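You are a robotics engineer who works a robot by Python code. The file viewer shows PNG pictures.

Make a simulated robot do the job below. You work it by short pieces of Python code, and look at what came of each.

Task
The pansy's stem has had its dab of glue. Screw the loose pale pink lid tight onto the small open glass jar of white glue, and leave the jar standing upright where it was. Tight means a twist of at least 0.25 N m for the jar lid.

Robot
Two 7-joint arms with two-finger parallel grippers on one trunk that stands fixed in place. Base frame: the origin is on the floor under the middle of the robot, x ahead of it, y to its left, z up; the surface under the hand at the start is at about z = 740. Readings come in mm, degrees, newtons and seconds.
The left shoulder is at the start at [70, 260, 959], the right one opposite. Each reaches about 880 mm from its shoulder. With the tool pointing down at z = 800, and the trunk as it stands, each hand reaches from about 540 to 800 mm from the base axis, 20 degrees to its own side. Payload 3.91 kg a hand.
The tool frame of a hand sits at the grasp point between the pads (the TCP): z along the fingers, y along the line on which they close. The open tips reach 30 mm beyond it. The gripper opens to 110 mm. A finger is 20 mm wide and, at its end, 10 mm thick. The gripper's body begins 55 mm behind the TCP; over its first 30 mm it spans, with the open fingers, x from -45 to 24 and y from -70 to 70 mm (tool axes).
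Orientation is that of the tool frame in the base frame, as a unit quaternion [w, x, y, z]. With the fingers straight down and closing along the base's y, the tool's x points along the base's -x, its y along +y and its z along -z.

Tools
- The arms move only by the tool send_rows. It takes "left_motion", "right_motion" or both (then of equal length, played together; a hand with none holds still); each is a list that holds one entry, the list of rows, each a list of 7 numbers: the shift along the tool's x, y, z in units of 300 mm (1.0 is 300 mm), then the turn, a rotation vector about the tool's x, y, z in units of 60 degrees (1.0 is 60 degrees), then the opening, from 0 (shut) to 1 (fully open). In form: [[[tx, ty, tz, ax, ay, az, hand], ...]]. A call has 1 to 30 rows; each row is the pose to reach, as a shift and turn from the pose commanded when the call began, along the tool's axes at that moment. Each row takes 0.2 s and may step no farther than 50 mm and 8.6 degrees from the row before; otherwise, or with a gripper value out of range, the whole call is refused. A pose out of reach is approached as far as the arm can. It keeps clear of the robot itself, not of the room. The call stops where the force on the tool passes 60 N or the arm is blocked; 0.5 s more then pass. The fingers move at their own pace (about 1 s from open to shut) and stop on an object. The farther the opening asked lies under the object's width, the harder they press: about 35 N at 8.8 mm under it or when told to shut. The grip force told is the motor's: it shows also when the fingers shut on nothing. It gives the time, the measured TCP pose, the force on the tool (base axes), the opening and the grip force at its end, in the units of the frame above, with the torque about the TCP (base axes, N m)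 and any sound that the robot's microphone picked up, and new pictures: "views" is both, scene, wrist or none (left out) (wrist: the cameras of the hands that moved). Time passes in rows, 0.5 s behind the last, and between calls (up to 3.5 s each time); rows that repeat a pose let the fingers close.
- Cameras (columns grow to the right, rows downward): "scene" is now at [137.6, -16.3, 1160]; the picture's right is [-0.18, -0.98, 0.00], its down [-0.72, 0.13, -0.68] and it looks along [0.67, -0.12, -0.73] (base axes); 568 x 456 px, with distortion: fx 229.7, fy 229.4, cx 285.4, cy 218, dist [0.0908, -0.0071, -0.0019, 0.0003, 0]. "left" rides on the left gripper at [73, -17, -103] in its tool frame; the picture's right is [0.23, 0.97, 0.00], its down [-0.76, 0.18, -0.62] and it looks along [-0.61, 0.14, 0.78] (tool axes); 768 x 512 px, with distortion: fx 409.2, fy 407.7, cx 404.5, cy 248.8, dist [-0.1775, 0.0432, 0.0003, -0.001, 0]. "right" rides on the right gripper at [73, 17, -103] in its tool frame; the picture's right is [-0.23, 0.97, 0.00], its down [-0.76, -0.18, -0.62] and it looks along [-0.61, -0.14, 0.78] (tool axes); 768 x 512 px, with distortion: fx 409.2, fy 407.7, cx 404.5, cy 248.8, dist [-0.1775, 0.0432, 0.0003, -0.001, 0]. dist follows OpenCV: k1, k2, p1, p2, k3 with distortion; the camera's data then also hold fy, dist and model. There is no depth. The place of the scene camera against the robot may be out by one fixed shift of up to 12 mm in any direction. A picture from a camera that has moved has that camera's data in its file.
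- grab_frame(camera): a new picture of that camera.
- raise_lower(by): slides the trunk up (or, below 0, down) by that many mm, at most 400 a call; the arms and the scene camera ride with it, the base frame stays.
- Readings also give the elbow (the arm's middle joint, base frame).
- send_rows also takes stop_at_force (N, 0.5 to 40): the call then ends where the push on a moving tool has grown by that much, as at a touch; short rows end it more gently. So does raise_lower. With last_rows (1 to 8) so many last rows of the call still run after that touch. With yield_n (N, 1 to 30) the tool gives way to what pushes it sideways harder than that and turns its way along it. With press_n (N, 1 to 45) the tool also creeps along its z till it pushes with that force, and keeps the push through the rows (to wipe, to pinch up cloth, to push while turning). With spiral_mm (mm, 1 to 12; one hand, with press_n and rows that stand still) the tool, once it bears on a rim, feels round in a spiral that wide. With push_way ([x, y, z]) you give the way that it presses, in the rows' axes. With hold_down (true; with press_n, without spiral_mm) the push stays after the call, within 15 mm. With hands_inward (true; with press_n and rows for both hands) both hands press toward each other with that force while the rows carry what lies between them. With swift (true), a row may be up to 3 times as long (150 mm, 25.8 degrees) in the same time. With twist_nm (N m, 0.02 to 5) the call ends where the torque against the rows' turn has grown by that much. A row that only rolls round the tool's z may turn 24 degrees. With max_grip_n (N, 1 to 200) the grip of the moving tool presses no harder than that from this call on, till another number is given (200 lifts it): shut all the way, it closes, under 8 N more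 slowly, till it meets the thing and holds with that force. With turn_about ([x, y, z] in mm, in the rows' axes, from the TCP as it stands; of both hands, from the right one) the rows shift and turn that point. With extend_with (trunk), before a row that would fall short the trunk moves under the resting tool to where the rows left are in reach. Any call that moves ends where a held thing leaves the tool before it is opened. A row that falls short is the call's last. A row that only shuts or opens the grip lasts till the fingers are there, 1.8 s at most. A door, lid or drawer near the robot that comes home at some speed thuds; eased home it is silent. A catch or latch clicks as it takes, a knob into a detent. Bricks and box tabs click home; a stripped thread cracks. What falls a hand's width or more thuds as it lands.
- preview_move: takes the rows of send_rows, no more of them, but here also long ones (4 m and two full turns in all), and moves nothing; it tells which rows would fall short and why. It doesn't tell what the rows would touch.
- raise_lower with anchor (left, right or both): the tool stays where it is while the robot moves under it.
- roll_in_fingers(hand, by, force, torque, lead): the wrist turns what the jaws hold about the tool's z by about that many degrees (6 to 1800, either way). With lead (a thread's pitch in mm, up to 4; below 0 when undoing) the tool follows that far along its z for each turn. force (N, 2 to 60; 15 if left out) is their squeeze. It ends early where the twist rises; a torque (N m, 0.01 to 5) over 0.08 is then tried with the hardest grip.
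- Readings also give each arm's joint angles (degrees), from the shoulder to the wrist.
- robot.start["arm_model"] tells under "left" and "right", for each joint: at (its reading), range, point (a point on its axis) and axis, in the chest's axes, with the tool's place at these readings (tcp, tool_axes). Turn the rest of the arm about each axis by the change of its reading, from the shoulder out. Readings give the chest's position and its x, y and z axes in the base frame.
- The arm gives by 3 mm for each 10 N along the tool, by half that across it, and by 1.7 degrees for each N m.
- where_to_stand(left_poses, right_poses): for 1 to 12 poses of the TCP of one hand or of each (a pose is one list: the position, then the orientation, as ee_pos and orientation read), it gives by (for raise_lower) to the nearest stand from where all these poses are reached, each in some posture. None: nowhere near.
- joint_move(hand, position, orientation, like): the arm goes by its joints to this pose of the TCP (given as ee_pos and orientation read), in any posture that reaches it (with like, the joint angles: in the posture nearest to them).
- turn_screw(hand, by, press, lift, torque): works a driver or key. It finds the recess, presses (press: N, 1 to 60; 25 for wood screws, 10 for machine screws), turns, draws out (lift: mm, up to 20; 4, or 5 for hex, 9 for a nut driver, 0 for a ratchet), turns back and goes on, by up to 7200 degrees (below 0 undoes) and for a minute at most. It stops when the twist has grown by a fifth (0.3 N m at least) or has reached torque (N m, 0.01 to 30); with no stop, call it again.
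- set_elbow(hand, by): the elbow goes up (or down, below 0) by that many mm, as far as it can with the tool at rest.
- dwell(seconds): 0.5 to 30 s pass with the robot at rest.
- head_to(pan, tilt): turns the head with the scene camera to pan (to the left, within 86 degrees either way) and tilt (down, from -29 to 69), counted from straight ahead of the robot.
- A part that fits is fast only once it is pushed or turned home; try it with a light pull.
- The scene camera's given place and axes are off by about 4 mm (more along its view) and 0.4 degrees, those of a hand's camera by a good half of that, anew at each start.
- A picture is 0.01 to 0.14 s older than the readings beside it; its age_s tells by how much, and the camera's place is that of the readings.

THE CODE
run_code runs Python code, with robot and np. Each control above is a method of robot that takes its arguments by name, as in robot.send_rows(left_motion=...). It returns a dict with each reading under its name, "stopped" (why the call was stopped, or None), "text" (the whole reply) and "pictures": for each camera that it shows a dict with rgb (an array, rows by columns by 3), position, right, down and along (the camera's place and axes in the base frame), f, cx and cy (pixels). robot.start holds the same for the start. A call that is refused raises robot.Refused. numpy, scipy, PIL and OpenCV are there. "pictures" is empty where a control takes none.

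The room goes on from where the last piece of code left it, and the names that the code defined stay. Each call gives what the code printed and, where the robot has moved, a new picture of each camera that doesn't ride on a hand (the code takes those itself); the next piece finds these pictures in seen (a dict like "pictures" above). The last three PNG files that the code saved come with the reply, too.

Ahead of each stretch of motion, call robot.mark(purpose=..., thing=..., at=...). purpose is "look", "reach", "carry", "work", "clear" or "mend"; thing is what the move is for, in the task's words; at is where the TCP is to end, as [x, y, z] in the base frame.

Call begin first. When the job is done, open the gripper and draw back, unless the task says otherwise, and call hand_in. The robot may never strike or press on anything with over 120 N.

Request:
begin()

```text
The code runs in /workdir/runs/start0.
t: 0.0
left_ee_pos: [606.4, 241.6, 998.2]
left_orientation: [-0.001, 0.0, 1.0, 0.0]
left_wrist_force: [-0.5, -1.2, 0.8]
left_moment: [-0.03, -0.04, 0.01]
left_grip_width: 110.0
left_grip_force: 0.1
left_joint angles: [135.2, 5.2, -143.2, 56.9, -83.7, 61.5, 122.4]
left_elbow: [353.6, 273.6, 1209.5]
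right_ee_pos: [511.4, -316.1, 971.1]
right_orientation: [-0.001, 0.0, 1.0, 0.0]
right_wrist_force: [0.2, -0.9, -0.1]
right_moment: [-0.03, 0.0, 0.0]
right_grip_width: 110.2
right_grip_force: 0.2
right_joint angles: [142.4, 30.6, -127.2, 92.8, -83.6, 42.8, 139.8]
right_elbow: [292.5, -429.9, 1217.1]
trunk travel left (down, up): [-469.0, 471.0]
chest position: [1.8, 0.1, 958.3]
chest axes: [[1.0, -0.0002, -0.0002], [0.0002, 1.0, 0.0001], [0.0002, -0.0001, 1.0]]
head pan, tilt: [-10.5, 46.8]
at 0 s; pictures: scene
```

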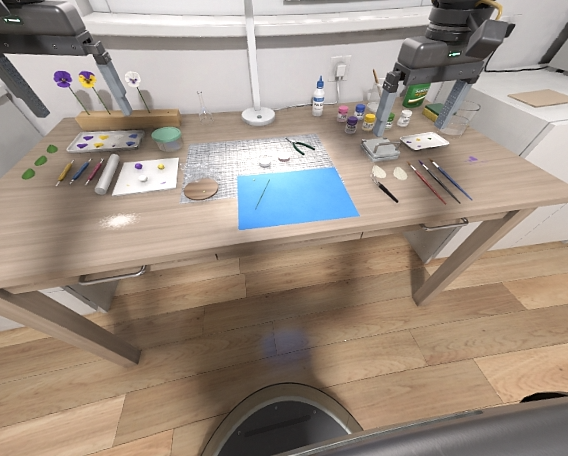

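```python
from PIL import Image
import cv2, json
print(robot.start.keys())
print(robot.start['arm_model'])
P={}
for c in ['scene','left','right']:
    r=robot.grab_frame(camera=c)
    p=r['pictures'][c]; P[c]=p
    print(c,{k:v for k,v in p.items() if k!='rgb'})
im=Image.fromarray(P['scene']['rgb']); im.crop((170,90,400,240)).resize((1380,900),Image.LANCZOS).save('s.png')
Image.fromarray(P['left']['rgb']).save('l.png');Image.fromarray(P['right']['rgb']).save('r.png')
```

```text
dict_keys(['stopped', 'text', 't', 'left_ee_pos', 'left_orientation', 'left_wrist_force', 'left_moment', 'left_grip_width', 'left_grip_force', 'left_joint angles', 'left_elbow', 'right_ee_pos', 'right_orientation', 'right_wrist_force', 'right_moment', 'right_grip_width', 'right_grip_force', 'right_joint angles', 'right_elbow', 'trunk travel left (down, up)', 'chest position', 'chest axes', 'head pan, tilt', 'pictures', 'arm_model'])
{'left': {'at': [135.23, 5.24, -143.19, 56.9, -83.65, 61.55, 122.38], 'range': [[-66.0, 170.0], [-23.0, 147.0], [-147.0, 147.0], [2.0, 144.0], [-84.0, 84.0], [-115.0, 115.0], [-172.0, 172.0]], 'point': [[69.8, 187.9, 0.1], [69.8, 260.2, 0.1], [149.4, 270.6, 80.3], [354.0, 276.3, 251.4], [568.8, 184.3, 266.2], [605.2, 241.9, 229.2], [605.2, 241.9, 174.2]], 'axis': [[0.0, -1.0, 0.0001], [-0.7101, 0.0, 0.7041], [-0.7012, -0.0914, -0.7071], [0.374, 0.7972, -0.4739], [-0.2559, -0.4024, -0.879], [-0.8446, 0.5354, 0.0007], [0.0009, 0.0, 1.0]], 'slides': [False, False, False, False, False, False, False], 'tcp': [605.1, 241.9, 39.2], 'tool_axes': [[-1.0, -0.0001, 0.0009], [-0.0001, 1.0, 0.0], [-0.0009, 0.0, -1.0]]}, 'right': {'at': [142.39, 30.57, -127.22, 92.84, -83.65, 42.76, 139.78], 'range': [[-66.0, 170.0], [-23.0, 147.0], [-147.0, 147.0], [2.0, 144.0], [-84.0, 84.0], [-115.0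, 115.0], [-172.0, 172.0]], 'point': [[69.8, -187.7, 0.1], [69.8, -260.1, 0.1], [129.5, -317.8, 77.5], [291.1, -431.3, 256.8], [470.8, -281.2, 258.8], [511.0, -315.2, 201.9], [511.0, -315.3, 146.9]], 'axis': [[0.0, -1.0, 0.0001], [0.7923, 0.0, -0.6101], [0.5253, -0.5086, 0.6822], [-0.4433, 0.5208, 0.7296], [0.5606, -0.474, 0.679], [0.6461, 0.7633, -0.0007], [-0.0003, -0.0006, -1.0]], 'slides': [False, False, False, False, False, False, False], 'tcp': [510.9, -315.3, 11.9], 'tool_axes': [[-1.0, 0.0004, 0.0003], [0.0004, 1.0, -0.0006], [-0.0003, -0.0006, -1.0]]}}
scene {'position': array([ 137.6,  -16.3, 1160. ]), 'right': array([-0.1824, -0.9832,  0.    ]), 'down': array([-0.717 ,  0.133 , -0.6843]), 'along': array([ 0.6728, -0.1248, -0.7292]), 'f': 229.7, 'cx': 285.4, 'cy': 218.0, 'fy': 229.4, 'dist': array([ 0.0908, -0.0071, -0.0019,  0.0003,  0.    ]), 'model': 'radial', 'age_s': 0.052}
left {'position': array([ 532.3,  225. , 1099.9]), 'right': array([-2.279e-01,  9.737e-01, -4.000e-04]), 'down': array([0.7615, 0.1786, 0.6231]), 'along': array([ 0.6067,  0.1416, -0.7822]), 'f': 409.2, 'cx': 404.5, 'cy': 248.8, 'fy': 407.7, 'dist': array([-0.1775,  0.0432,  0.0003, -0.001 ,  0.    ]), 'model': 'radial', 'age_s': 0.045}
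right {'position': array([ 437.9, -296.9, 1072.8]), 'right': array([0.2281, 0.9736, 0.    ]), 'down': array([ 0.7621, -0.1785,  0.6224]), 'along': array([ 0.606 , -0.142 , -0.7827]), 'f': 409.2, 'cx': 404.5, 'cy': 248.8, 'fy': 407.7, 'dist': array([-0.1775,  0.0432,  0.0003, -0.001 ,  0.    ]), 'model': 'radial', 'age_s': 0.029}
at 0 s; pictures: s.png, l.png, r.png
```

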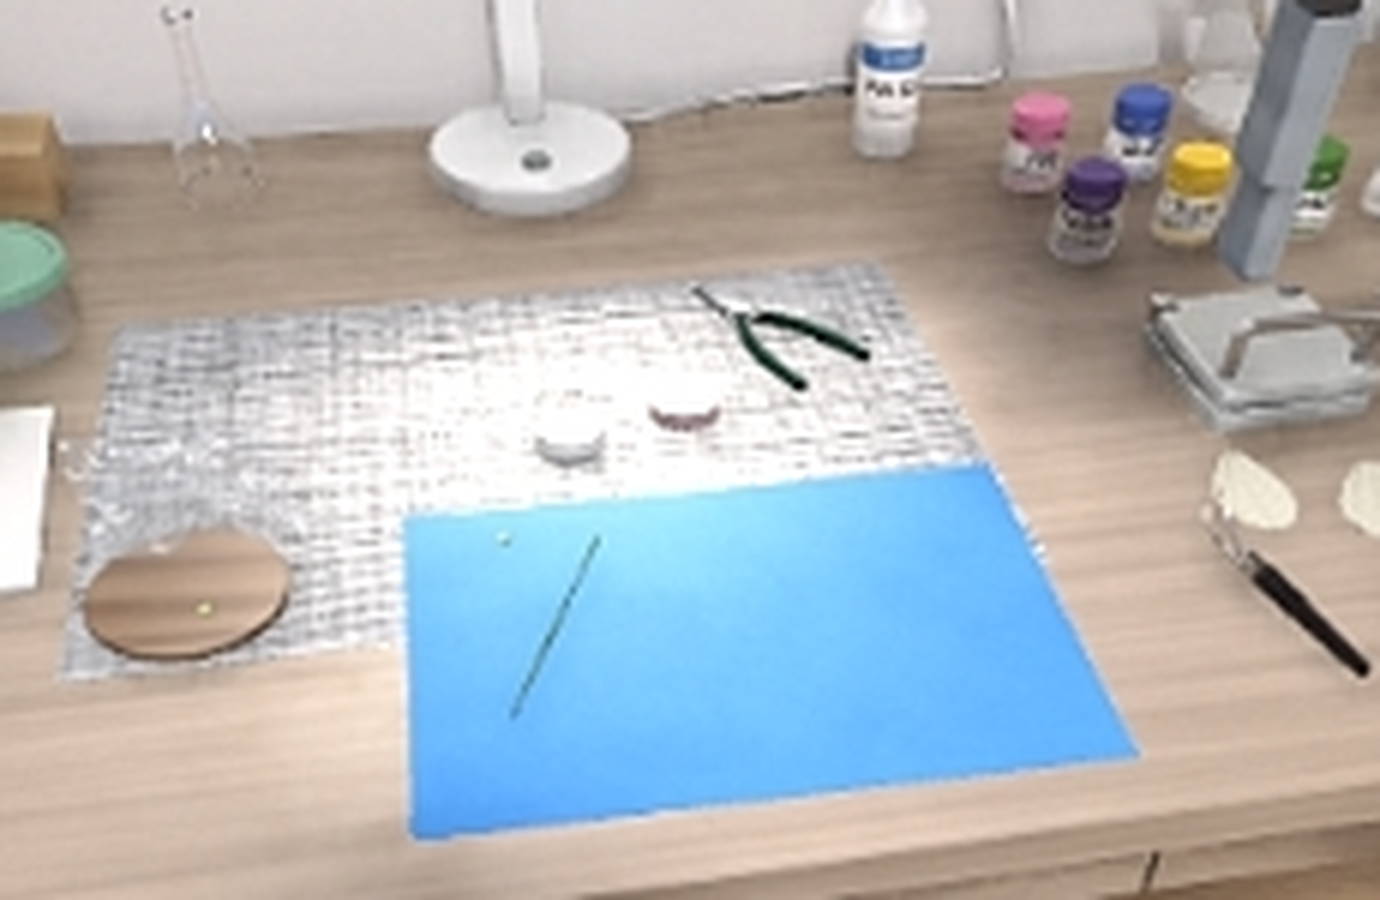

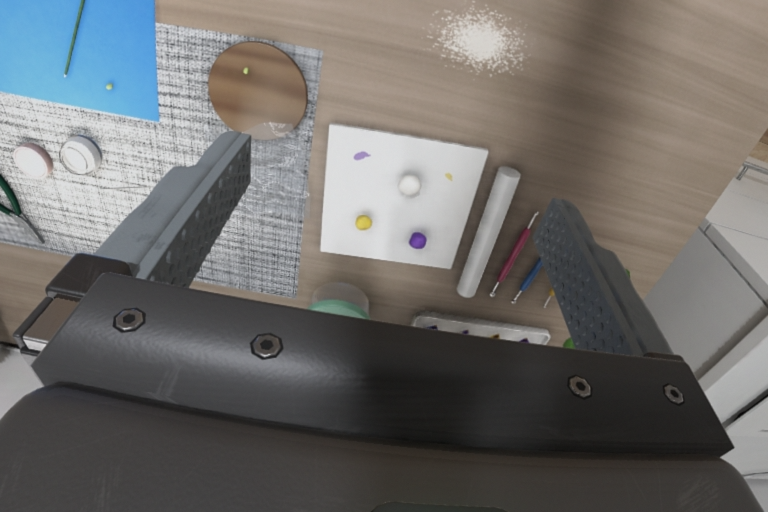

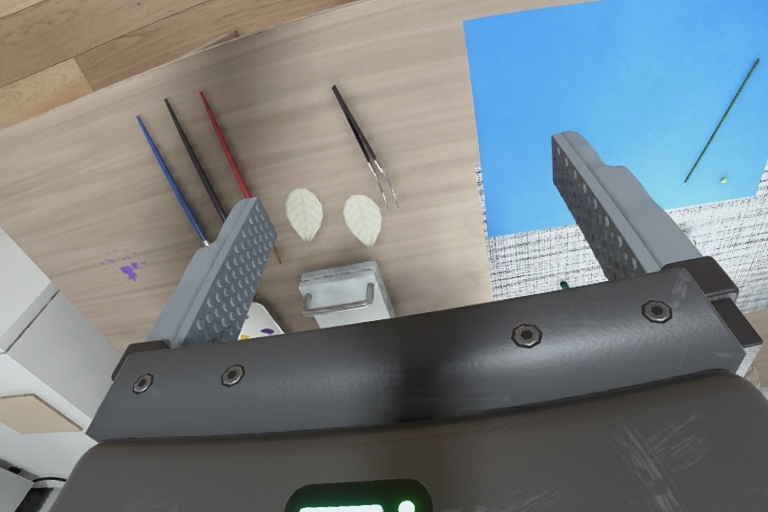

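```python
from scipy.spatial.transform import Rotation as Rot
def ray(p,u,v):
    K=np.array([[p['f'],0,p['cx']],[0,p.get('fy',p['f']),p['cy']],[0,0,1]])
    xy=cv2.undistortPointsIter(np.array([[[u,v]]],float),K,np.array(p['dist']),None,None,(3,100,1e-9))[0,0]
    d=xy[0]*np.array(p['right'])+xy[1]*np.array(p['down'])+np.array(p['along'])
    return np.array(p['position']),d/np.linalg.norm(d)
def onz(p,u,v,z):
    o,d=ray(p,u,v); return o+d*(z-o[2])/d[2]
def proj(p,X):
    X=np.atleast_2d(X)-p['position']
    c=np.stack([X@p['right'],X@p['down'],X@p['along']],1)
    K=np.array([[p['f'],0,p['cx']],[0,p.get('fy',p['f']),p['cy']],[0,0,1]])
    return cv2.projectPoints(c,np.zeros(3),np.zeros(3),K,np.array(p['dist']))[0][:,0]
def tri(obs):
    A=np.zeros((3,3));b=np.zeros(3);rs=[ray(*o) for o in obs]
    for o,d in rs:
        M=np.eye(3)-np.outer(d,d);A+=M;b+=M@o
    X=np.linalg.solve(A,b)
    return X,[np.linalg.norm(np.cross(X-o,d)) for o,d in rs]
def crop(p,box,s,name,gamma=1):
    a=p['rgb']
    if gamma!=1: a=(255*(a/255.)**gamma).astype(np.uint8)
    im=Image.fromarray(a).crop(box); im=im.resize((im.width*s,im.height*s),Image.BICUBIC); im.save(name); return im
crop(P['left'],(0,110,130,200),10,'l.png')
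crop(P['scene'],(245,135,305,180),20,'s.png',2.5)
print(onz(P['scene'],264.5,163.5,742),onz(P['scene'],283.5,158,742))
print(onz(P['left'],82,154,755),onz(P['left'],33,162,750))
print(tri([(P['scene'],170+504/6-.5,90+540/6-.5),(P['left'],109,87)]))
print(tri([(P['scene'],170+404/6-.5,90+518/6-.5),(P['left'],159,121),(P['right'],757,195)]))
print(tri([(P['left'],109,87),(P['right'],724,180)]))
```

```text
[769.57967235 -65.83421328 742.        ] [ 789.66909828 -130.90867147  742.        ]
[754.22179918 -58.0342007  755.        ] [ 778.03594613 -125.70766017  750.        ]
(array([683.08888144, -22.22484877, 747.41526609]), [np.float64(2.3965524929548234), np.float64(2.396552492954761)])
(array([708.67129911,  24.84197883, 745.8615603 ]), [np.float64(3.933871351943772), np.float64(2.1468814334667776), np.float64(2.90004330531311)])
(array([681.06443238, -21.16876753, 744.1266407 ]), [np.float64(1.5664780751373948), np.float64(1.5664780751374012)])
at 0 s; pictures: l.png, s.png
```

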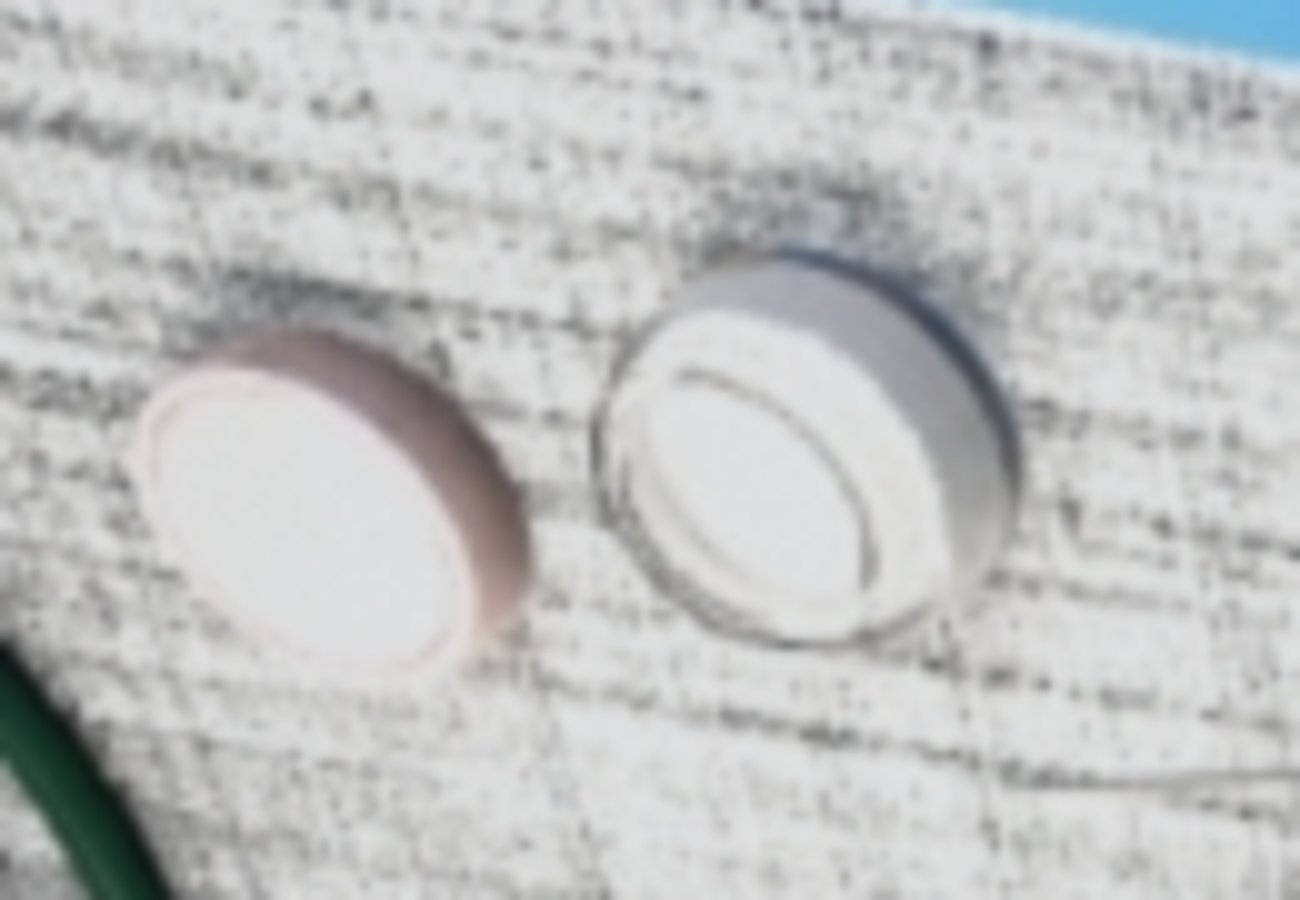

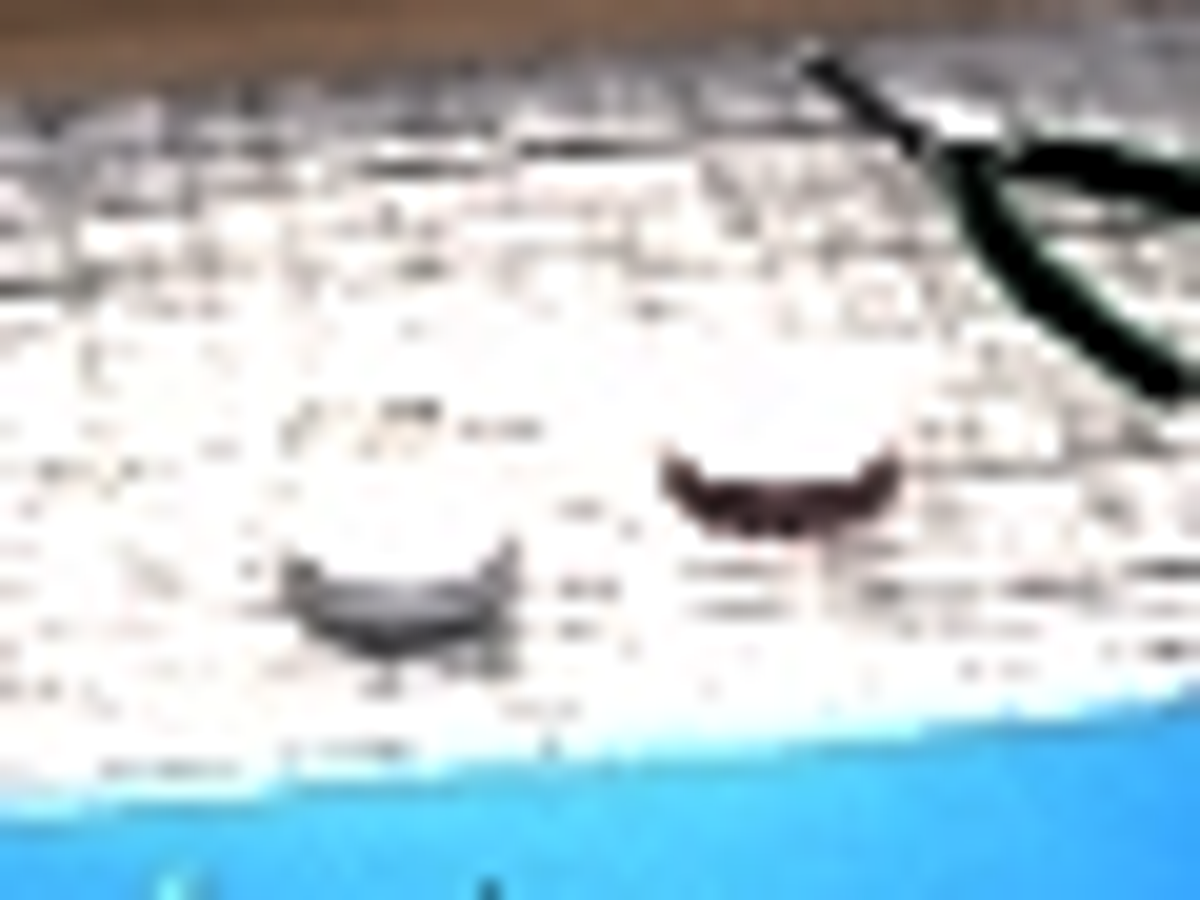

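```python
robot.mark(purpose="look",thing="lamp above the glue jar",at=[511.4,-316.1,971.1])
r=robot.head_to(pan=-5,tilt=20)
print(r['text'])
P['scene2']=r['pictures']['scene']
crop(P['scene2'],(0,0,568,456),2,'s.png')
```

```text
t: 1.3
left_ee_pos: [606.3, 241.7, 998.1]
left_orientation: [-0.001, 0.0, 1.0, 0.0]
left_wrist_force: [-0.3, 0.6, 0.4]
left_moment: [0.02, 0.01, 0.02]
left_grip_width: 110.0
left_grip_force: 0.1
left_joint angles: [135.2, 5.2, -143.2, 56.9, -83.6, 61.5, 122.4]
left_elbow: [353.6, 273.6, 1209.5]
right_ee_pos: [511.5, -316.0, 971.0]
right_orientation: [-0.001, 0.0, 1.0, 0.0]
right_wrist_force: [0.1, -0.4, -0.7]
right_moment: [0.01, -0.02, 0.02]
right_grip_width: 110.2
right_grip_force: 0.0
right_joint angles: [142.4, 30.6, -127.2, 92.8, -83.6, 42.8, 139.8]
right_elbow: [292.5, -429.9, 1217.1]
trunk travel left (down, up): [-469.0, 471.0]
chest position: [1.8, 0.1, 958.3]
chest axes: [[1.0, 0.0, -0.0002], [0.0, 1.0, 0.0001], [0.0002, -0.0001, 1.0]]
head pan, tilt: [-5.0, 20.0]
at 1 s; pictures: scene, s.png
```

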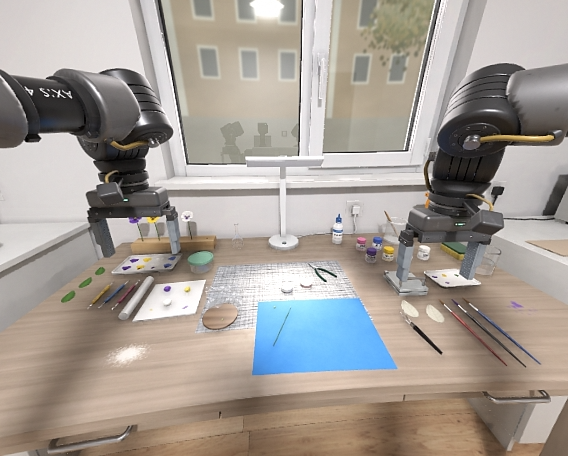

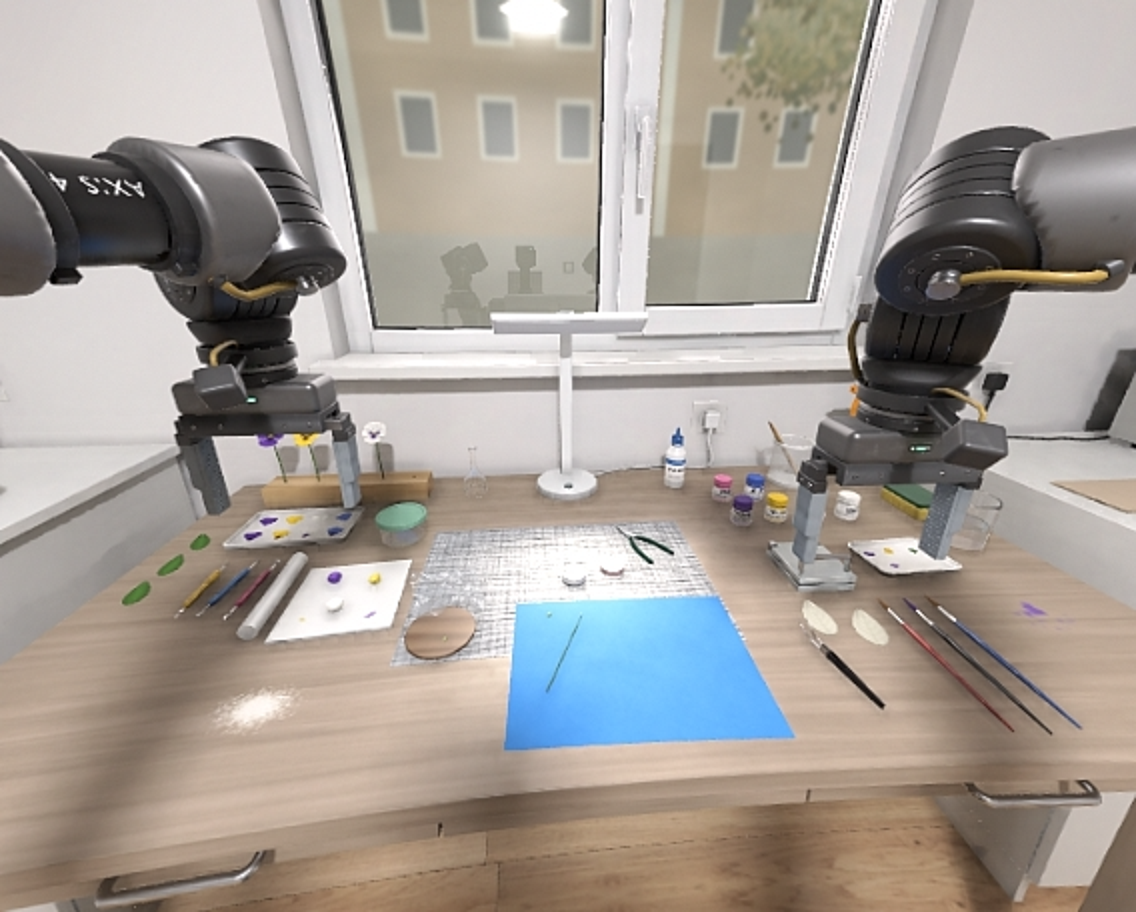

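```python
p=P['scene2']
print({k:v for k,v in p.items() if k!='rgb'})
crop(p,(220,140,350,310),6,'s.png')
print('base',onz(p,283,242,755),onz(P['scene'],258,116,755), onz(p,283,236,760))
for u,v in [(246,157),(323,156),(246,166),(323,165),(283,167),(283,178)]:
    o,d=ray(p,u,v)
    print((u,v),[ (o+d*(x-o[0])/d[0]).round() for x in (800,850,900,950,1050)])
for n,(u,v) in dict(green=(200,266),coaster=(220,316),pad1=(205,280),pad2=(197,315),pl1=(325,281),pl2=(336,276),press=(392,280),roll=(125,317),roll2=(149,280)).items(): print(n,onz(p,u,v,745).round())
crop(p,(400,50,568,320),4,'r.png')
crop(p,(60,50,260,340),4,'l.png')
```

```text
{'position': array([ 155.4,   -9.3, 1206.3]), 'right': array([-8.740e-02, -9.962e-01, -1.000e-04]), 'down': array([-0.3414,  0.03  , -0.9394]), 'along': array([ 0.9358, -0.0821, -0.3428]), 'f': 229.7, 'cx': 285.4, 'cy': 218.0, 'fy': 229.4, 'dist': array([ 0.0908, -0.0071, -0.0019,  0.0003,  0.    ]), 'model': 'radial', 'age_s': 0.024}
base [1077.3686953   -79.45159835  755.        ] [1083.18342689  -79.87684125  755.        ] [1130.42922245  -83.59932204  760.        ]
(246, 157) [array([ 800.,   40., 1147.]), array([ 850.,   44., 1143.]), array([ 900.,   47., 1138.]), array([ 950.,   51., 1133.]), array([1050.,   59., 1124.])]
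(323, 156) [array([ 800., -169., 1148.]), array([ 850., -182., 1143.]), array([ 900., -194., 1139.]), array([ 950., -207., 1134.]), array([1050., -231., 1125.])]
(246, 166) [array([ 800.,   41., 1124.]), array([ 850.,   45., 1117.]), array([ 900.,   49., 1111.]), array([ 950.,   53., 1104.]), array([1050.,   61., 1092.])]
(323, 165) [array([ 800., -171., 1124.]), array([ 850., -183., 1118.]), array([ 900., -196., 1111.]), array([ 950., -209., 1105.]), array([1050., -234., 1092.])]
(283, 167) [array([ 800.,  -59., 1120.]), array([ 850.,  -63., 1114.]), array([ 900.,  -67., 1107.]), array([ 950.,  -71., 1100.]), array([1050.,  -79., 1087.])]
(283, 178) [array([ 800.,  -59., 1090.]), array([ 850.,  -63., 1081.]), array([ 900.,  -67., 1072.]), array([ 950.,  -71., 1063.]), array([1050.,  -78., 1045.])]
green [927. 239. 745.]
coaster [667. 121. 745.]
pad1 [836. 200. 745.]
pad2 [678. 183. 745.]
pl1 [ 793. -197.  745.]
pl2 [ 818. -242.  745.]
press [ 784. -419.  745.]
roll [695. 365. 745.]
roll2 [857. 381. 745.]
at 1 s; pictures: s.png, r.png, l.png
```

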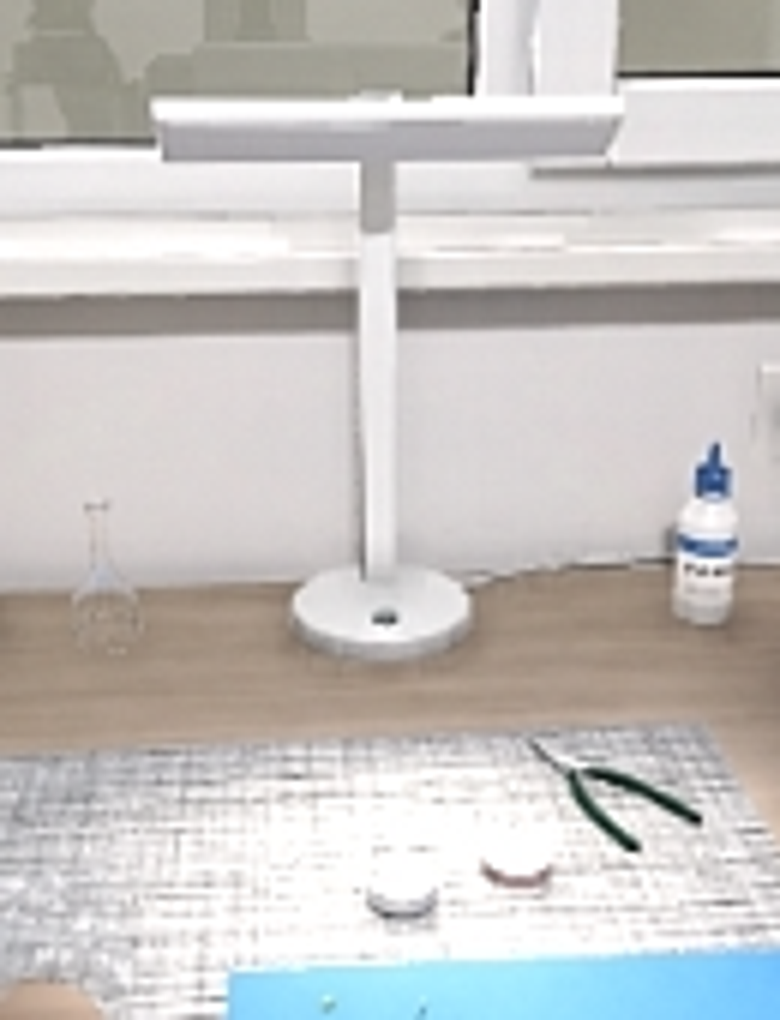

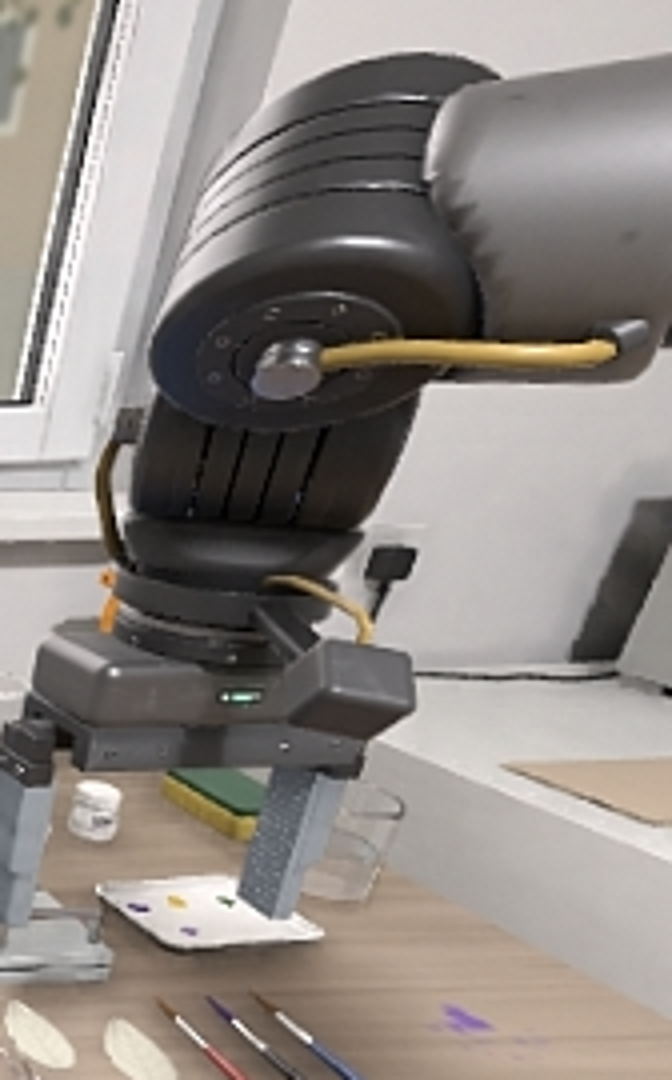

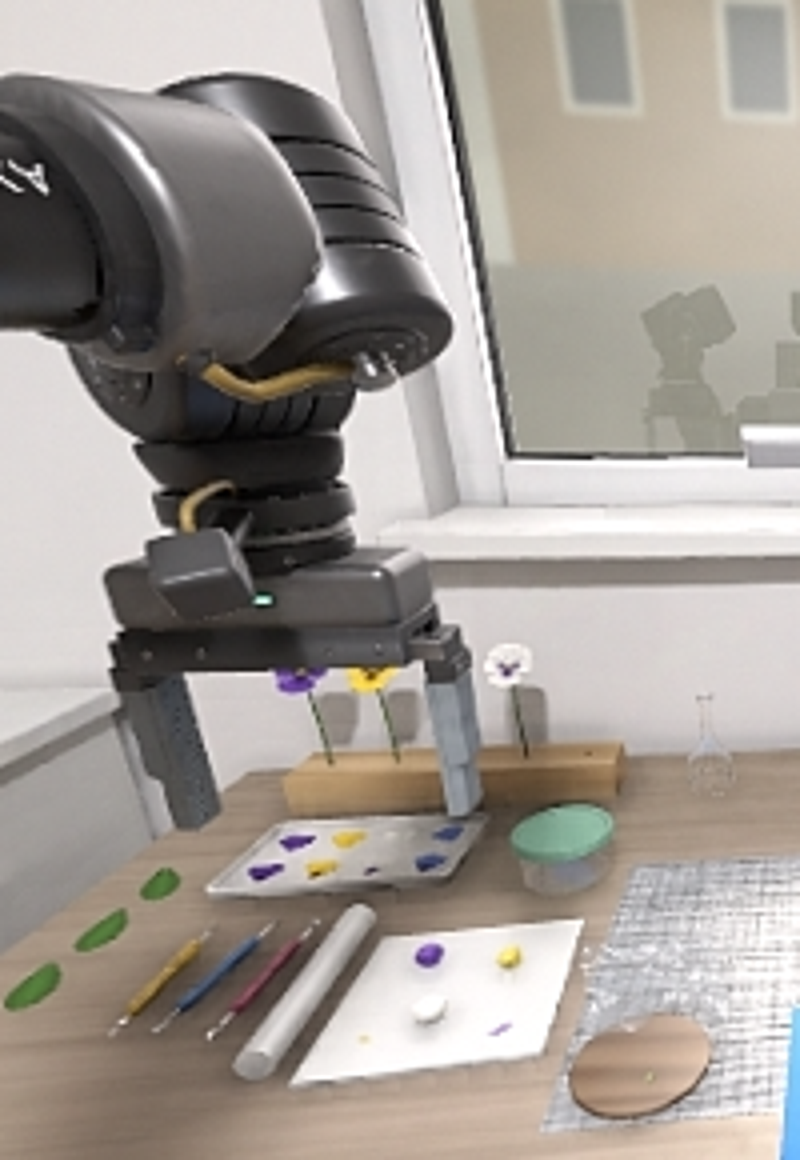

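```python
from scipy.optimize import least_squares
def circ(p,pts,z):
    X=np.array([onz(p,u,v,z)[:2] for u,v in pts])
    f=lambda q: np.linalg.norm(X-q[:2],axis=1)-q[2]
    s=least_squares(f,[*X.mean(0),20]); return s.x.round(1),np.std(s.fun).round(2)
def circz(p,pts,c,z0=760):
    f=lambda q: np.linalg.norm(np.array([onz(p,u,v,q[0])[:2] for u,v in pts])-c[:2],axis=1)-q[1]
    s=least_squares(f,[z0,20]); return s.x.round(1),np.std(s.fun).round(2)
def un(pts,box,s): return [(box[0]+x/s-.5,box[1]+y/s-.5) for x,y in pts]
b=(0,110);p=P['left']
lt=un([(135,440),(160,385),(230,365),(300,378),(370,425),(430,490),(470,570),(478,630),(440,680),(380,690),(300,665),(200,590),(150,510)],b,10)
lb=un([(240,340),(300,328),(380,350),(450,400),(500,470),(530,540),(525,610)],b,10)
jb=un([(730,258),(790,248),(870,270),(940,315),(1000,390),(1020,470),(1010,530)],b,10)
js=un([(700,310),(780,320),(860,370),(920,450),(950,540)],b,10)
jr=un([(595,450),(620,540),(700,620),(800,645)],b,10)
ji=un([(680,375),(760,395),(830,460),(870,550)],b,10)
c,_=circ(p,lb,742);print('lid bottom',c,_, 'top',circz(p,lt,c))
for z in (750,754,758): print(z,circ(p,lt,z))
c,_=circ(p,jb,742);print('jar bottom',c,_, 'sh',circz(p,js,c),'rim',circz(p,jr,c),'in',circz(p,ji,c))
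from PIL import ImageDraw
def overlay(p,box,s,name,circles,gamma=1):
    im=crop(p,box,s,name,gamma);d=ImageDraw.Draw(im)
    for (x,y,z,r,col) in circles:
        a=np.linspace(0,2*np.pi,72);U=proj(p,np.c_[x+r*np.cos(a),y+r*np.sin(a),z+0*a])
        for u,v in U:
            X=(u+.5-box[0])*s;Y=(v+.5-box[1])*s;d.ellipse((X-1.2,Y-1.2,X+1.2,Y+1.2),fill=col)
    im.save(name)
overlay(p,(0,110,130,200),10,'l.png',[(c[0],c[1],742,c[2],'red'),(c[0],c[1],760,c[2],'green'),(c[0],c[1],770,c[2]-2,'blue')],2)
```

```text
lid bottom [ 778.6 -128.2   19.4] 0.32 top (array([751.2,  19.3]), np.float64(0.3))
750 (array([ 779.5, -129.4,   19.4]), np.float64(0.3))
754 (array([ 776.7, -125.3,   19.2]), np.float64(0.29))
758 (array([ 773.9, -121.2,   19. ]), np.float64(0.29))
jar bottom [758.9 -64.8  19.5] 0.2 sh (array([754.5,  18.6]), np.float64(0.32)) rim (array([762.9,  15.2]), np.float64(0.36)) in (array([761.7,  14.7]), np.float64(0.19))
at 1 s; pictures: l.png
```

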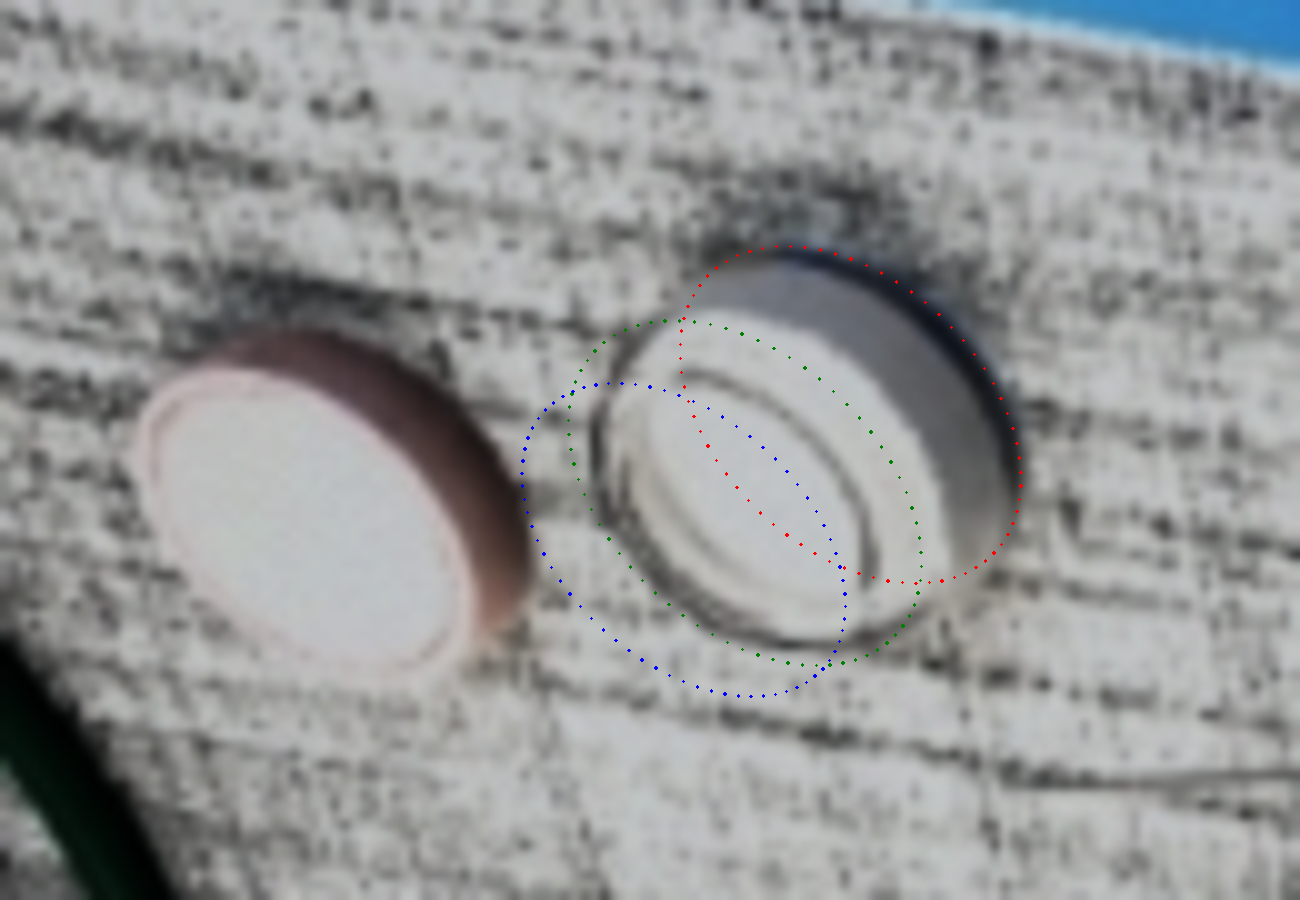

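```python
def q2R(q): return Rot.from_quat([q[1],q[2],q[3],q[0]])
def R2q(R):
    x,y,z,w=R.as_quat(); return [float(w),float(x),float(y),float(z)]
R0=Rot.from_matrix(np.diag([-1.,1,-1]))
def Rz(a): return Rot.from_euler('z',a,degrees=True)
def lean(az,l):  # tips point outward along azimuth az
    return Rot.from_rotvec(np.radians(l)*np.array([np.sin(np.radians(az)),-np.cos(np.radians(az)),0]))
print((lean(0,10)*R0).apply([0,0,1]))
JAR=np.array([759,-65,742.]);LID=np.array([778.6,-128.2,742.])
def row(p0,Ra,p1,Rb,g): return [*map(float,Ra.inv().apply(np.array(p1)-p0)/300),*map(float,np.degrees((Ra.inv()*Rb).as_rotvec())/60),float(g)]
pr=np.array(r['right_ee_pos']);Rr=q2R(r['right_orientation'])
for nm,T in (('lid',LID+[0,0,3]),('jar',JAR+[0,0,17])):
  for l in (0,5,10,15):
    R=lean(13,l)*Rz(13)*R0; tcp=T-R.apply([0,0,30])
    w=robot.where_to_stand(right_poses=[[*map(float,tcp),*R2q(R)]])
    print(nm,l,w['text'])
    print('   ',robot.preview_move(right_motion=[[row(pr,Rr,tcp,R,.5)]])['text'])
```

```text
[ 0.17364818  0.         -0.98480775]
lid 0 by: None
    right hand would fall short: row 1 (row 1: joint 3 at its end (1 is at the shoulder); short by 120.0 mm and 4.0 degrees; no clear posture reaches the last pose from here; it does with the tool turned by [7.0, -29.0, 0.0] degrees about the base axes; with extend_with the robot looks for a place from which the rows are in reach)
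lid 5 by: None
    right hand would fall short: row 1 (row 1: joint 3 at its end (1 is at the shoulder); short by 88.0 mm and 3.0 degrees; no clear posture reaches the last pose from here; it does with the tool turned by [7.0, -29.0, 0.0] degrees about the base axes; with extend_with the robot looks for a place from which the rows are in reach)
lid 10 by: None
    right hand would fall short: row 1 (row 1: joint 3 at its end (1 is at the shoulder); short by 46.0 mm and 2.0 degrees; another posture of the arm reaches the last pose; with extend_with the robot looks for a place from which the rows are in reach)
lid 15 by: None
    every row is in reach
jar 0 by: None
    right hand would fall short: row 1 (row 1: joint 3 at its end (1 is at the shoulder); short by 118.0 mm and 4.0 degrees; no clear posture reaches the last pose from here; it does with the tool turned by [7.0, -29.0, 0.0] degrees about the base axes; with extend_with the robot looks for a place from which the rows are in reach)
jar 5 by: None
    right hand would fall short: row 1 (row 1: joint 3 at its end (1 is at the shoulder); short by 82.0 mm and 3.0 degrees; no clear posture reaches the last pose from here; it does with the tool turned by [25.0, -16.0, 2.0] degrees about the base axes; with extend_with the robot looks for a place from which the rows are in reach)
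jar 10 by: None
    right hand would fall short: row 1 (row 1: joint 3 at its end (1 is at the shoulder); short by 37.0 mm and 1.0 degrees; another posture of the arm reaches the last pose; with extend_with the robot looks for a place from which the rows are in reach)
jar 15 by: None
    every row is in reach
at 1 s; pictures: scene
```

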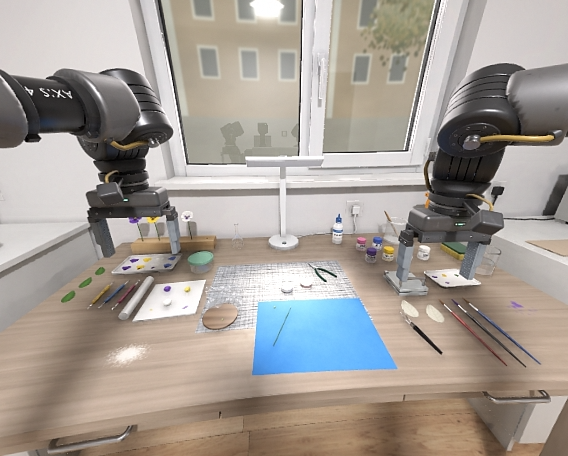

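```python
def gpose(C,az,l,s=3.0):
    # C: point on axis at the height of the fingers' lowest corner; the axis lies s mm ahead of that corner
    R=lean(az,l)*Rz(az)*R0
    corner=np.array(C)-s*np.array([np.cos(np.radians(az)),np.sin(np.radians(az)),0])
    return corner-R.apply([10,0,30]),R
for l in (20,25,30,35):
  for sg in (1,-1):
    seq=[gpose(JAR+[0,0,17],a,l) for a in 15+sg*np.arange(0,91,5)]
    print(l,sg,robot.preview_move(right_motion=[[row(pr,Rr,*s,.5) for s in seq]])['text'][:260])
def toolcam(p,pos,R):
    q=dict(p);q['position']=R.inv().apply(p['position']-pos)
    for k in('right','down','along'):q[k]=R.inv().apply(p[k])
    return q
crop(P['right'],(140,180,300,360),6,'l.png');crop(P['right'],(530,110,720,300),6,'r.png')
```

```text
20 1 right hand would fall short: row 13, 14, 15, 16, 17, 18, 19 (row 13: joint 3 at its end (1 is at the shoulder); short by 2.0 mm and 6.0 degrees; no clear posture reaches the last pose from here; it does with the tool turned by [7.0, -27.0, -10.0] degrees about
20 -1 right hand would fall short: row 7, 8, 9, 10, 11, 12, 13, 14, 15, 16, 17, 18, 19 (row 7: joint 3 at its end (1 is at the shoulder); short by 1.0 mm and 4.0 degrees; no clear posture reaches the last pose from here; it does with the tool turned by [7.0, -27.0, 
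25 1 right hand would fall short: row 15, 16, 17, 18, 19 (row 15: joint 3 at its end (1 is at the shoulder); short by 2.0 mm and 4.0 degrees; no clear posture reaches the last pose from here; it does with the tool turned by [7.0, -26.0, -13.0] degrees about the bas
25 -1 right hand would fall short: row 10, 11, 12, 13, 14, 15, 16, 17, 18, 19 (row 10: joint 3, 7 at its end (1 is at the shoulder); short by 3.0 mm and 5.0 degrees; no clear posture reaches the last pose from here; it does with the tool turned by [7.0, -26.0, 13.0]
30 1 right hand would fall short: row 17, 18, 19 (row 17: joint 3 at its end (1 is at the shoulder); short by 3.0 mm and 7.0 degrees; no clear posture reaches the last pose from here; it does with the tool turned by [7.0, -25.0, -15.0] degrees about the base axes; 
30 -1 right hand would fall short: row 11, 12, 13, 14, 15, 16, 17, 18, 19 (row 11: joint 2, 3, 7 at its end (1 is at the shoulder); short by 3.0 mm and 5.0 degrees; no clear posture reaches the last pose from here; it does with the tool turned by [7.0, -25.0, 15.0] 
35 1 right hand would fall short: row 17, 18, 19 (row 17: the arm is stretched; short by 3.0 mm and 5.0 degrees; no clear posture reaches the last pose from here; it does with the tool turned by [6.0, -24.0, -17.0] degrees about the base axes; with extend_with the 
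35 -1 right hand would fall short: row 12, 13, 14, 15, 16, 17, 18, 19 (row 12: joint 2, 7 at its end (1 is at the shoulder); short by 4.0 mm and 7.0 degrees; no clear posture reaches the last pose from here; it does with the tool turned by [6.0, -24.0, 17.0] degrees
at 1 s; pictures: scene, l.png, r.png
```

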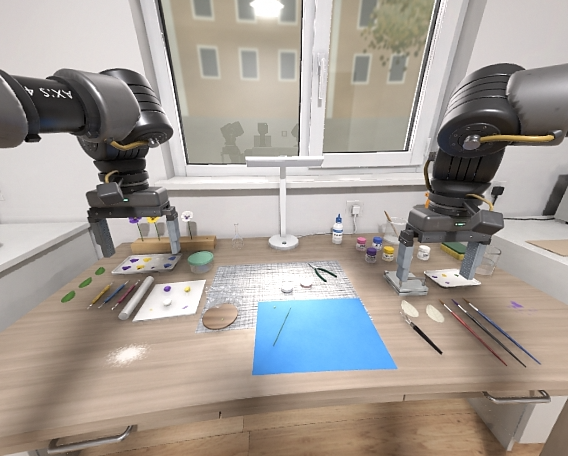

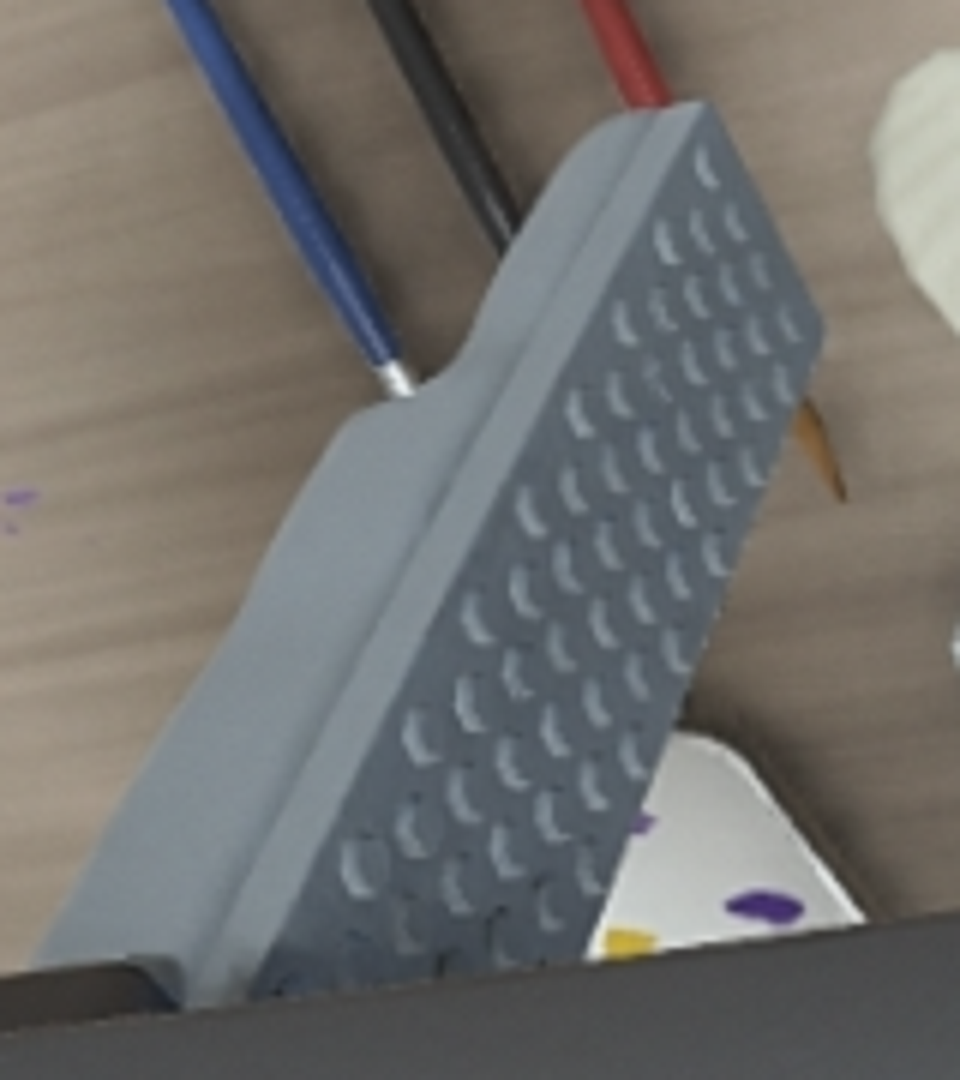

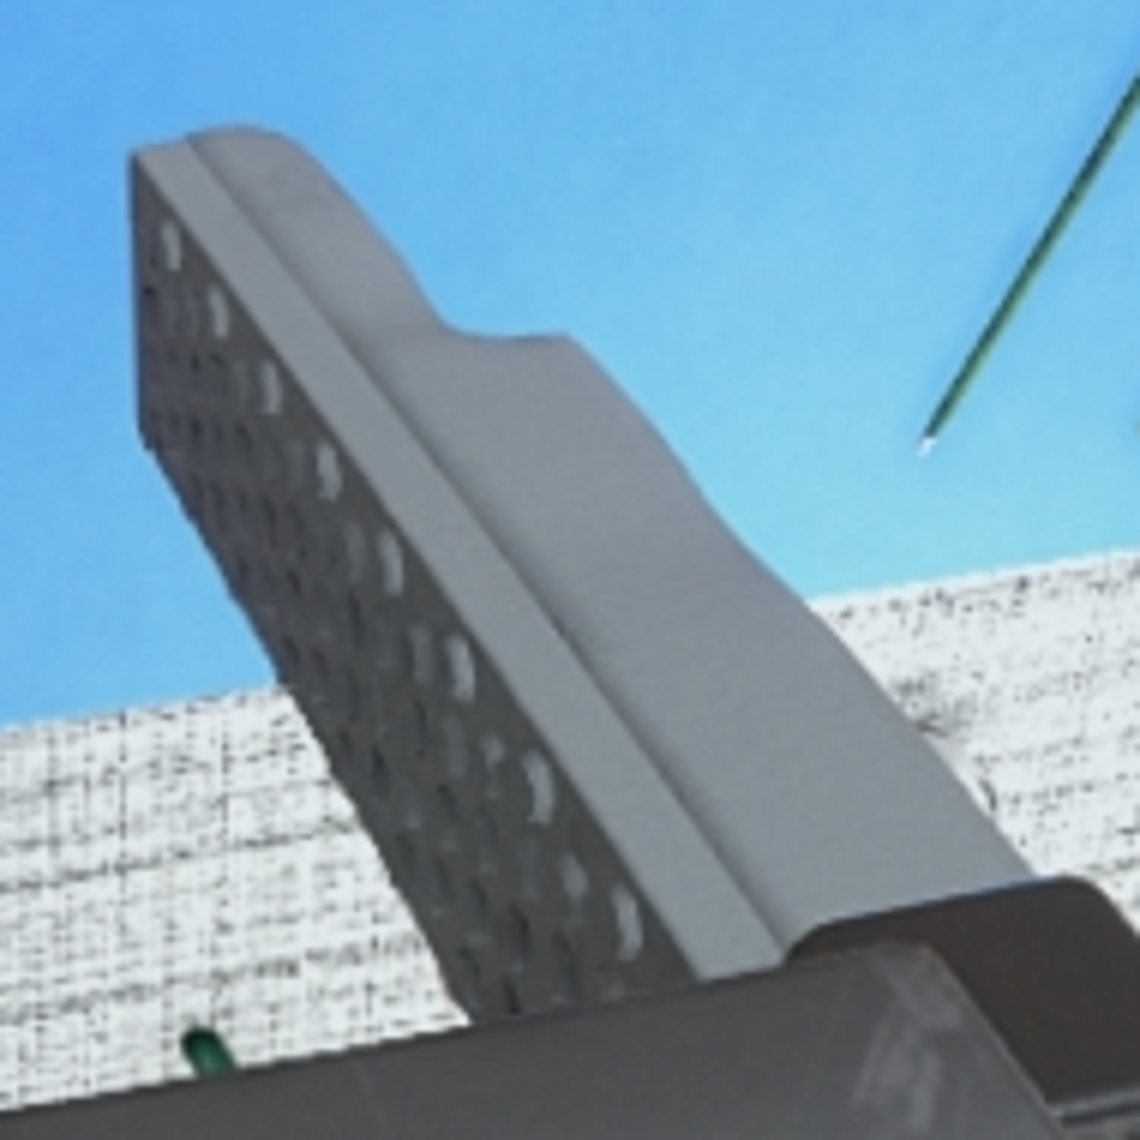

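```python
g=robot.grab_frame(camera='right');print(g['text'])
st=robot.start
tcR=toolcam(P['right'],np.array(st['right_ee_pos']),q2R(st['right_orientation']))
print({k:v for k,v in tcR.items() if k!='rgb'})
A=un([(706,101),(826,338)],(140,180),6);B=un([(131,152),(138,432)],(530,110),6)
for pts,y in((A,-55.1),(B,55.1)):
    for u,v in pts:
        o,d=ray(tcR,u,v);print((o+d*(y-o[1])/d[1]).round(1),onz(tcR,u,v,30).round(1))
FC=np.array([[10,-55.1,30],[-10,-55.1,30],[10,55.1,30],[-10,55.1,30]])
def f(q):
    c=dict(tcR);c['position']=tcR['position']+q[:3]
    F=FC.copy();F[:,0]*=q[3]/10
    return (proj(c,F)-np.array(A+B)).ravel()
s=least_squares(f,[0,0,0,10]);print(s.x,s.fun.round(1))
crop(P['left'],(110,115,270,295),6,'l.png');crop(P['left'],(515,185,690,365),6,'r.png')
```

```text
taken
{'position': array([  73.7032528 ,   19.2       , -101.55279675]), 'right': array([-2.28099544e-01,  9.73600000e-01, -4.56199544e-04]), 'down': array([-0.76085368, -0.1785    , -0.62392295]), 'along': array([-0.60756419, -0.142     ,  0.78148644]), 'f': 409.2, 'cx': 404.5, 'cy': 248.8, 'fy': 407.7, 'dist': array([-0.1775,  0.0432,  0.0003, -0.001 ,  0.    ]), 'model': 'radial', 'age_s': 0.029}
[  8.  -55.1  32.8] [  9.3 -53.6  30. ]
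[-11.7 -55.1  32.5] [-10.1 -53.7  30. ]
[11.8 55.1 24.8] [ 9.3 56.6 30. ]
[-6.7 55.1 25.2] [-9.8 56.5 30. ]
[ 0.33932553 -1.45153779 -0.06093386  9.61666372] [-0.1  0.1 -0.  -0.4 -0.1 -0.   0.2  0.3]
at 1 s; pictures: l.png, r.png
```

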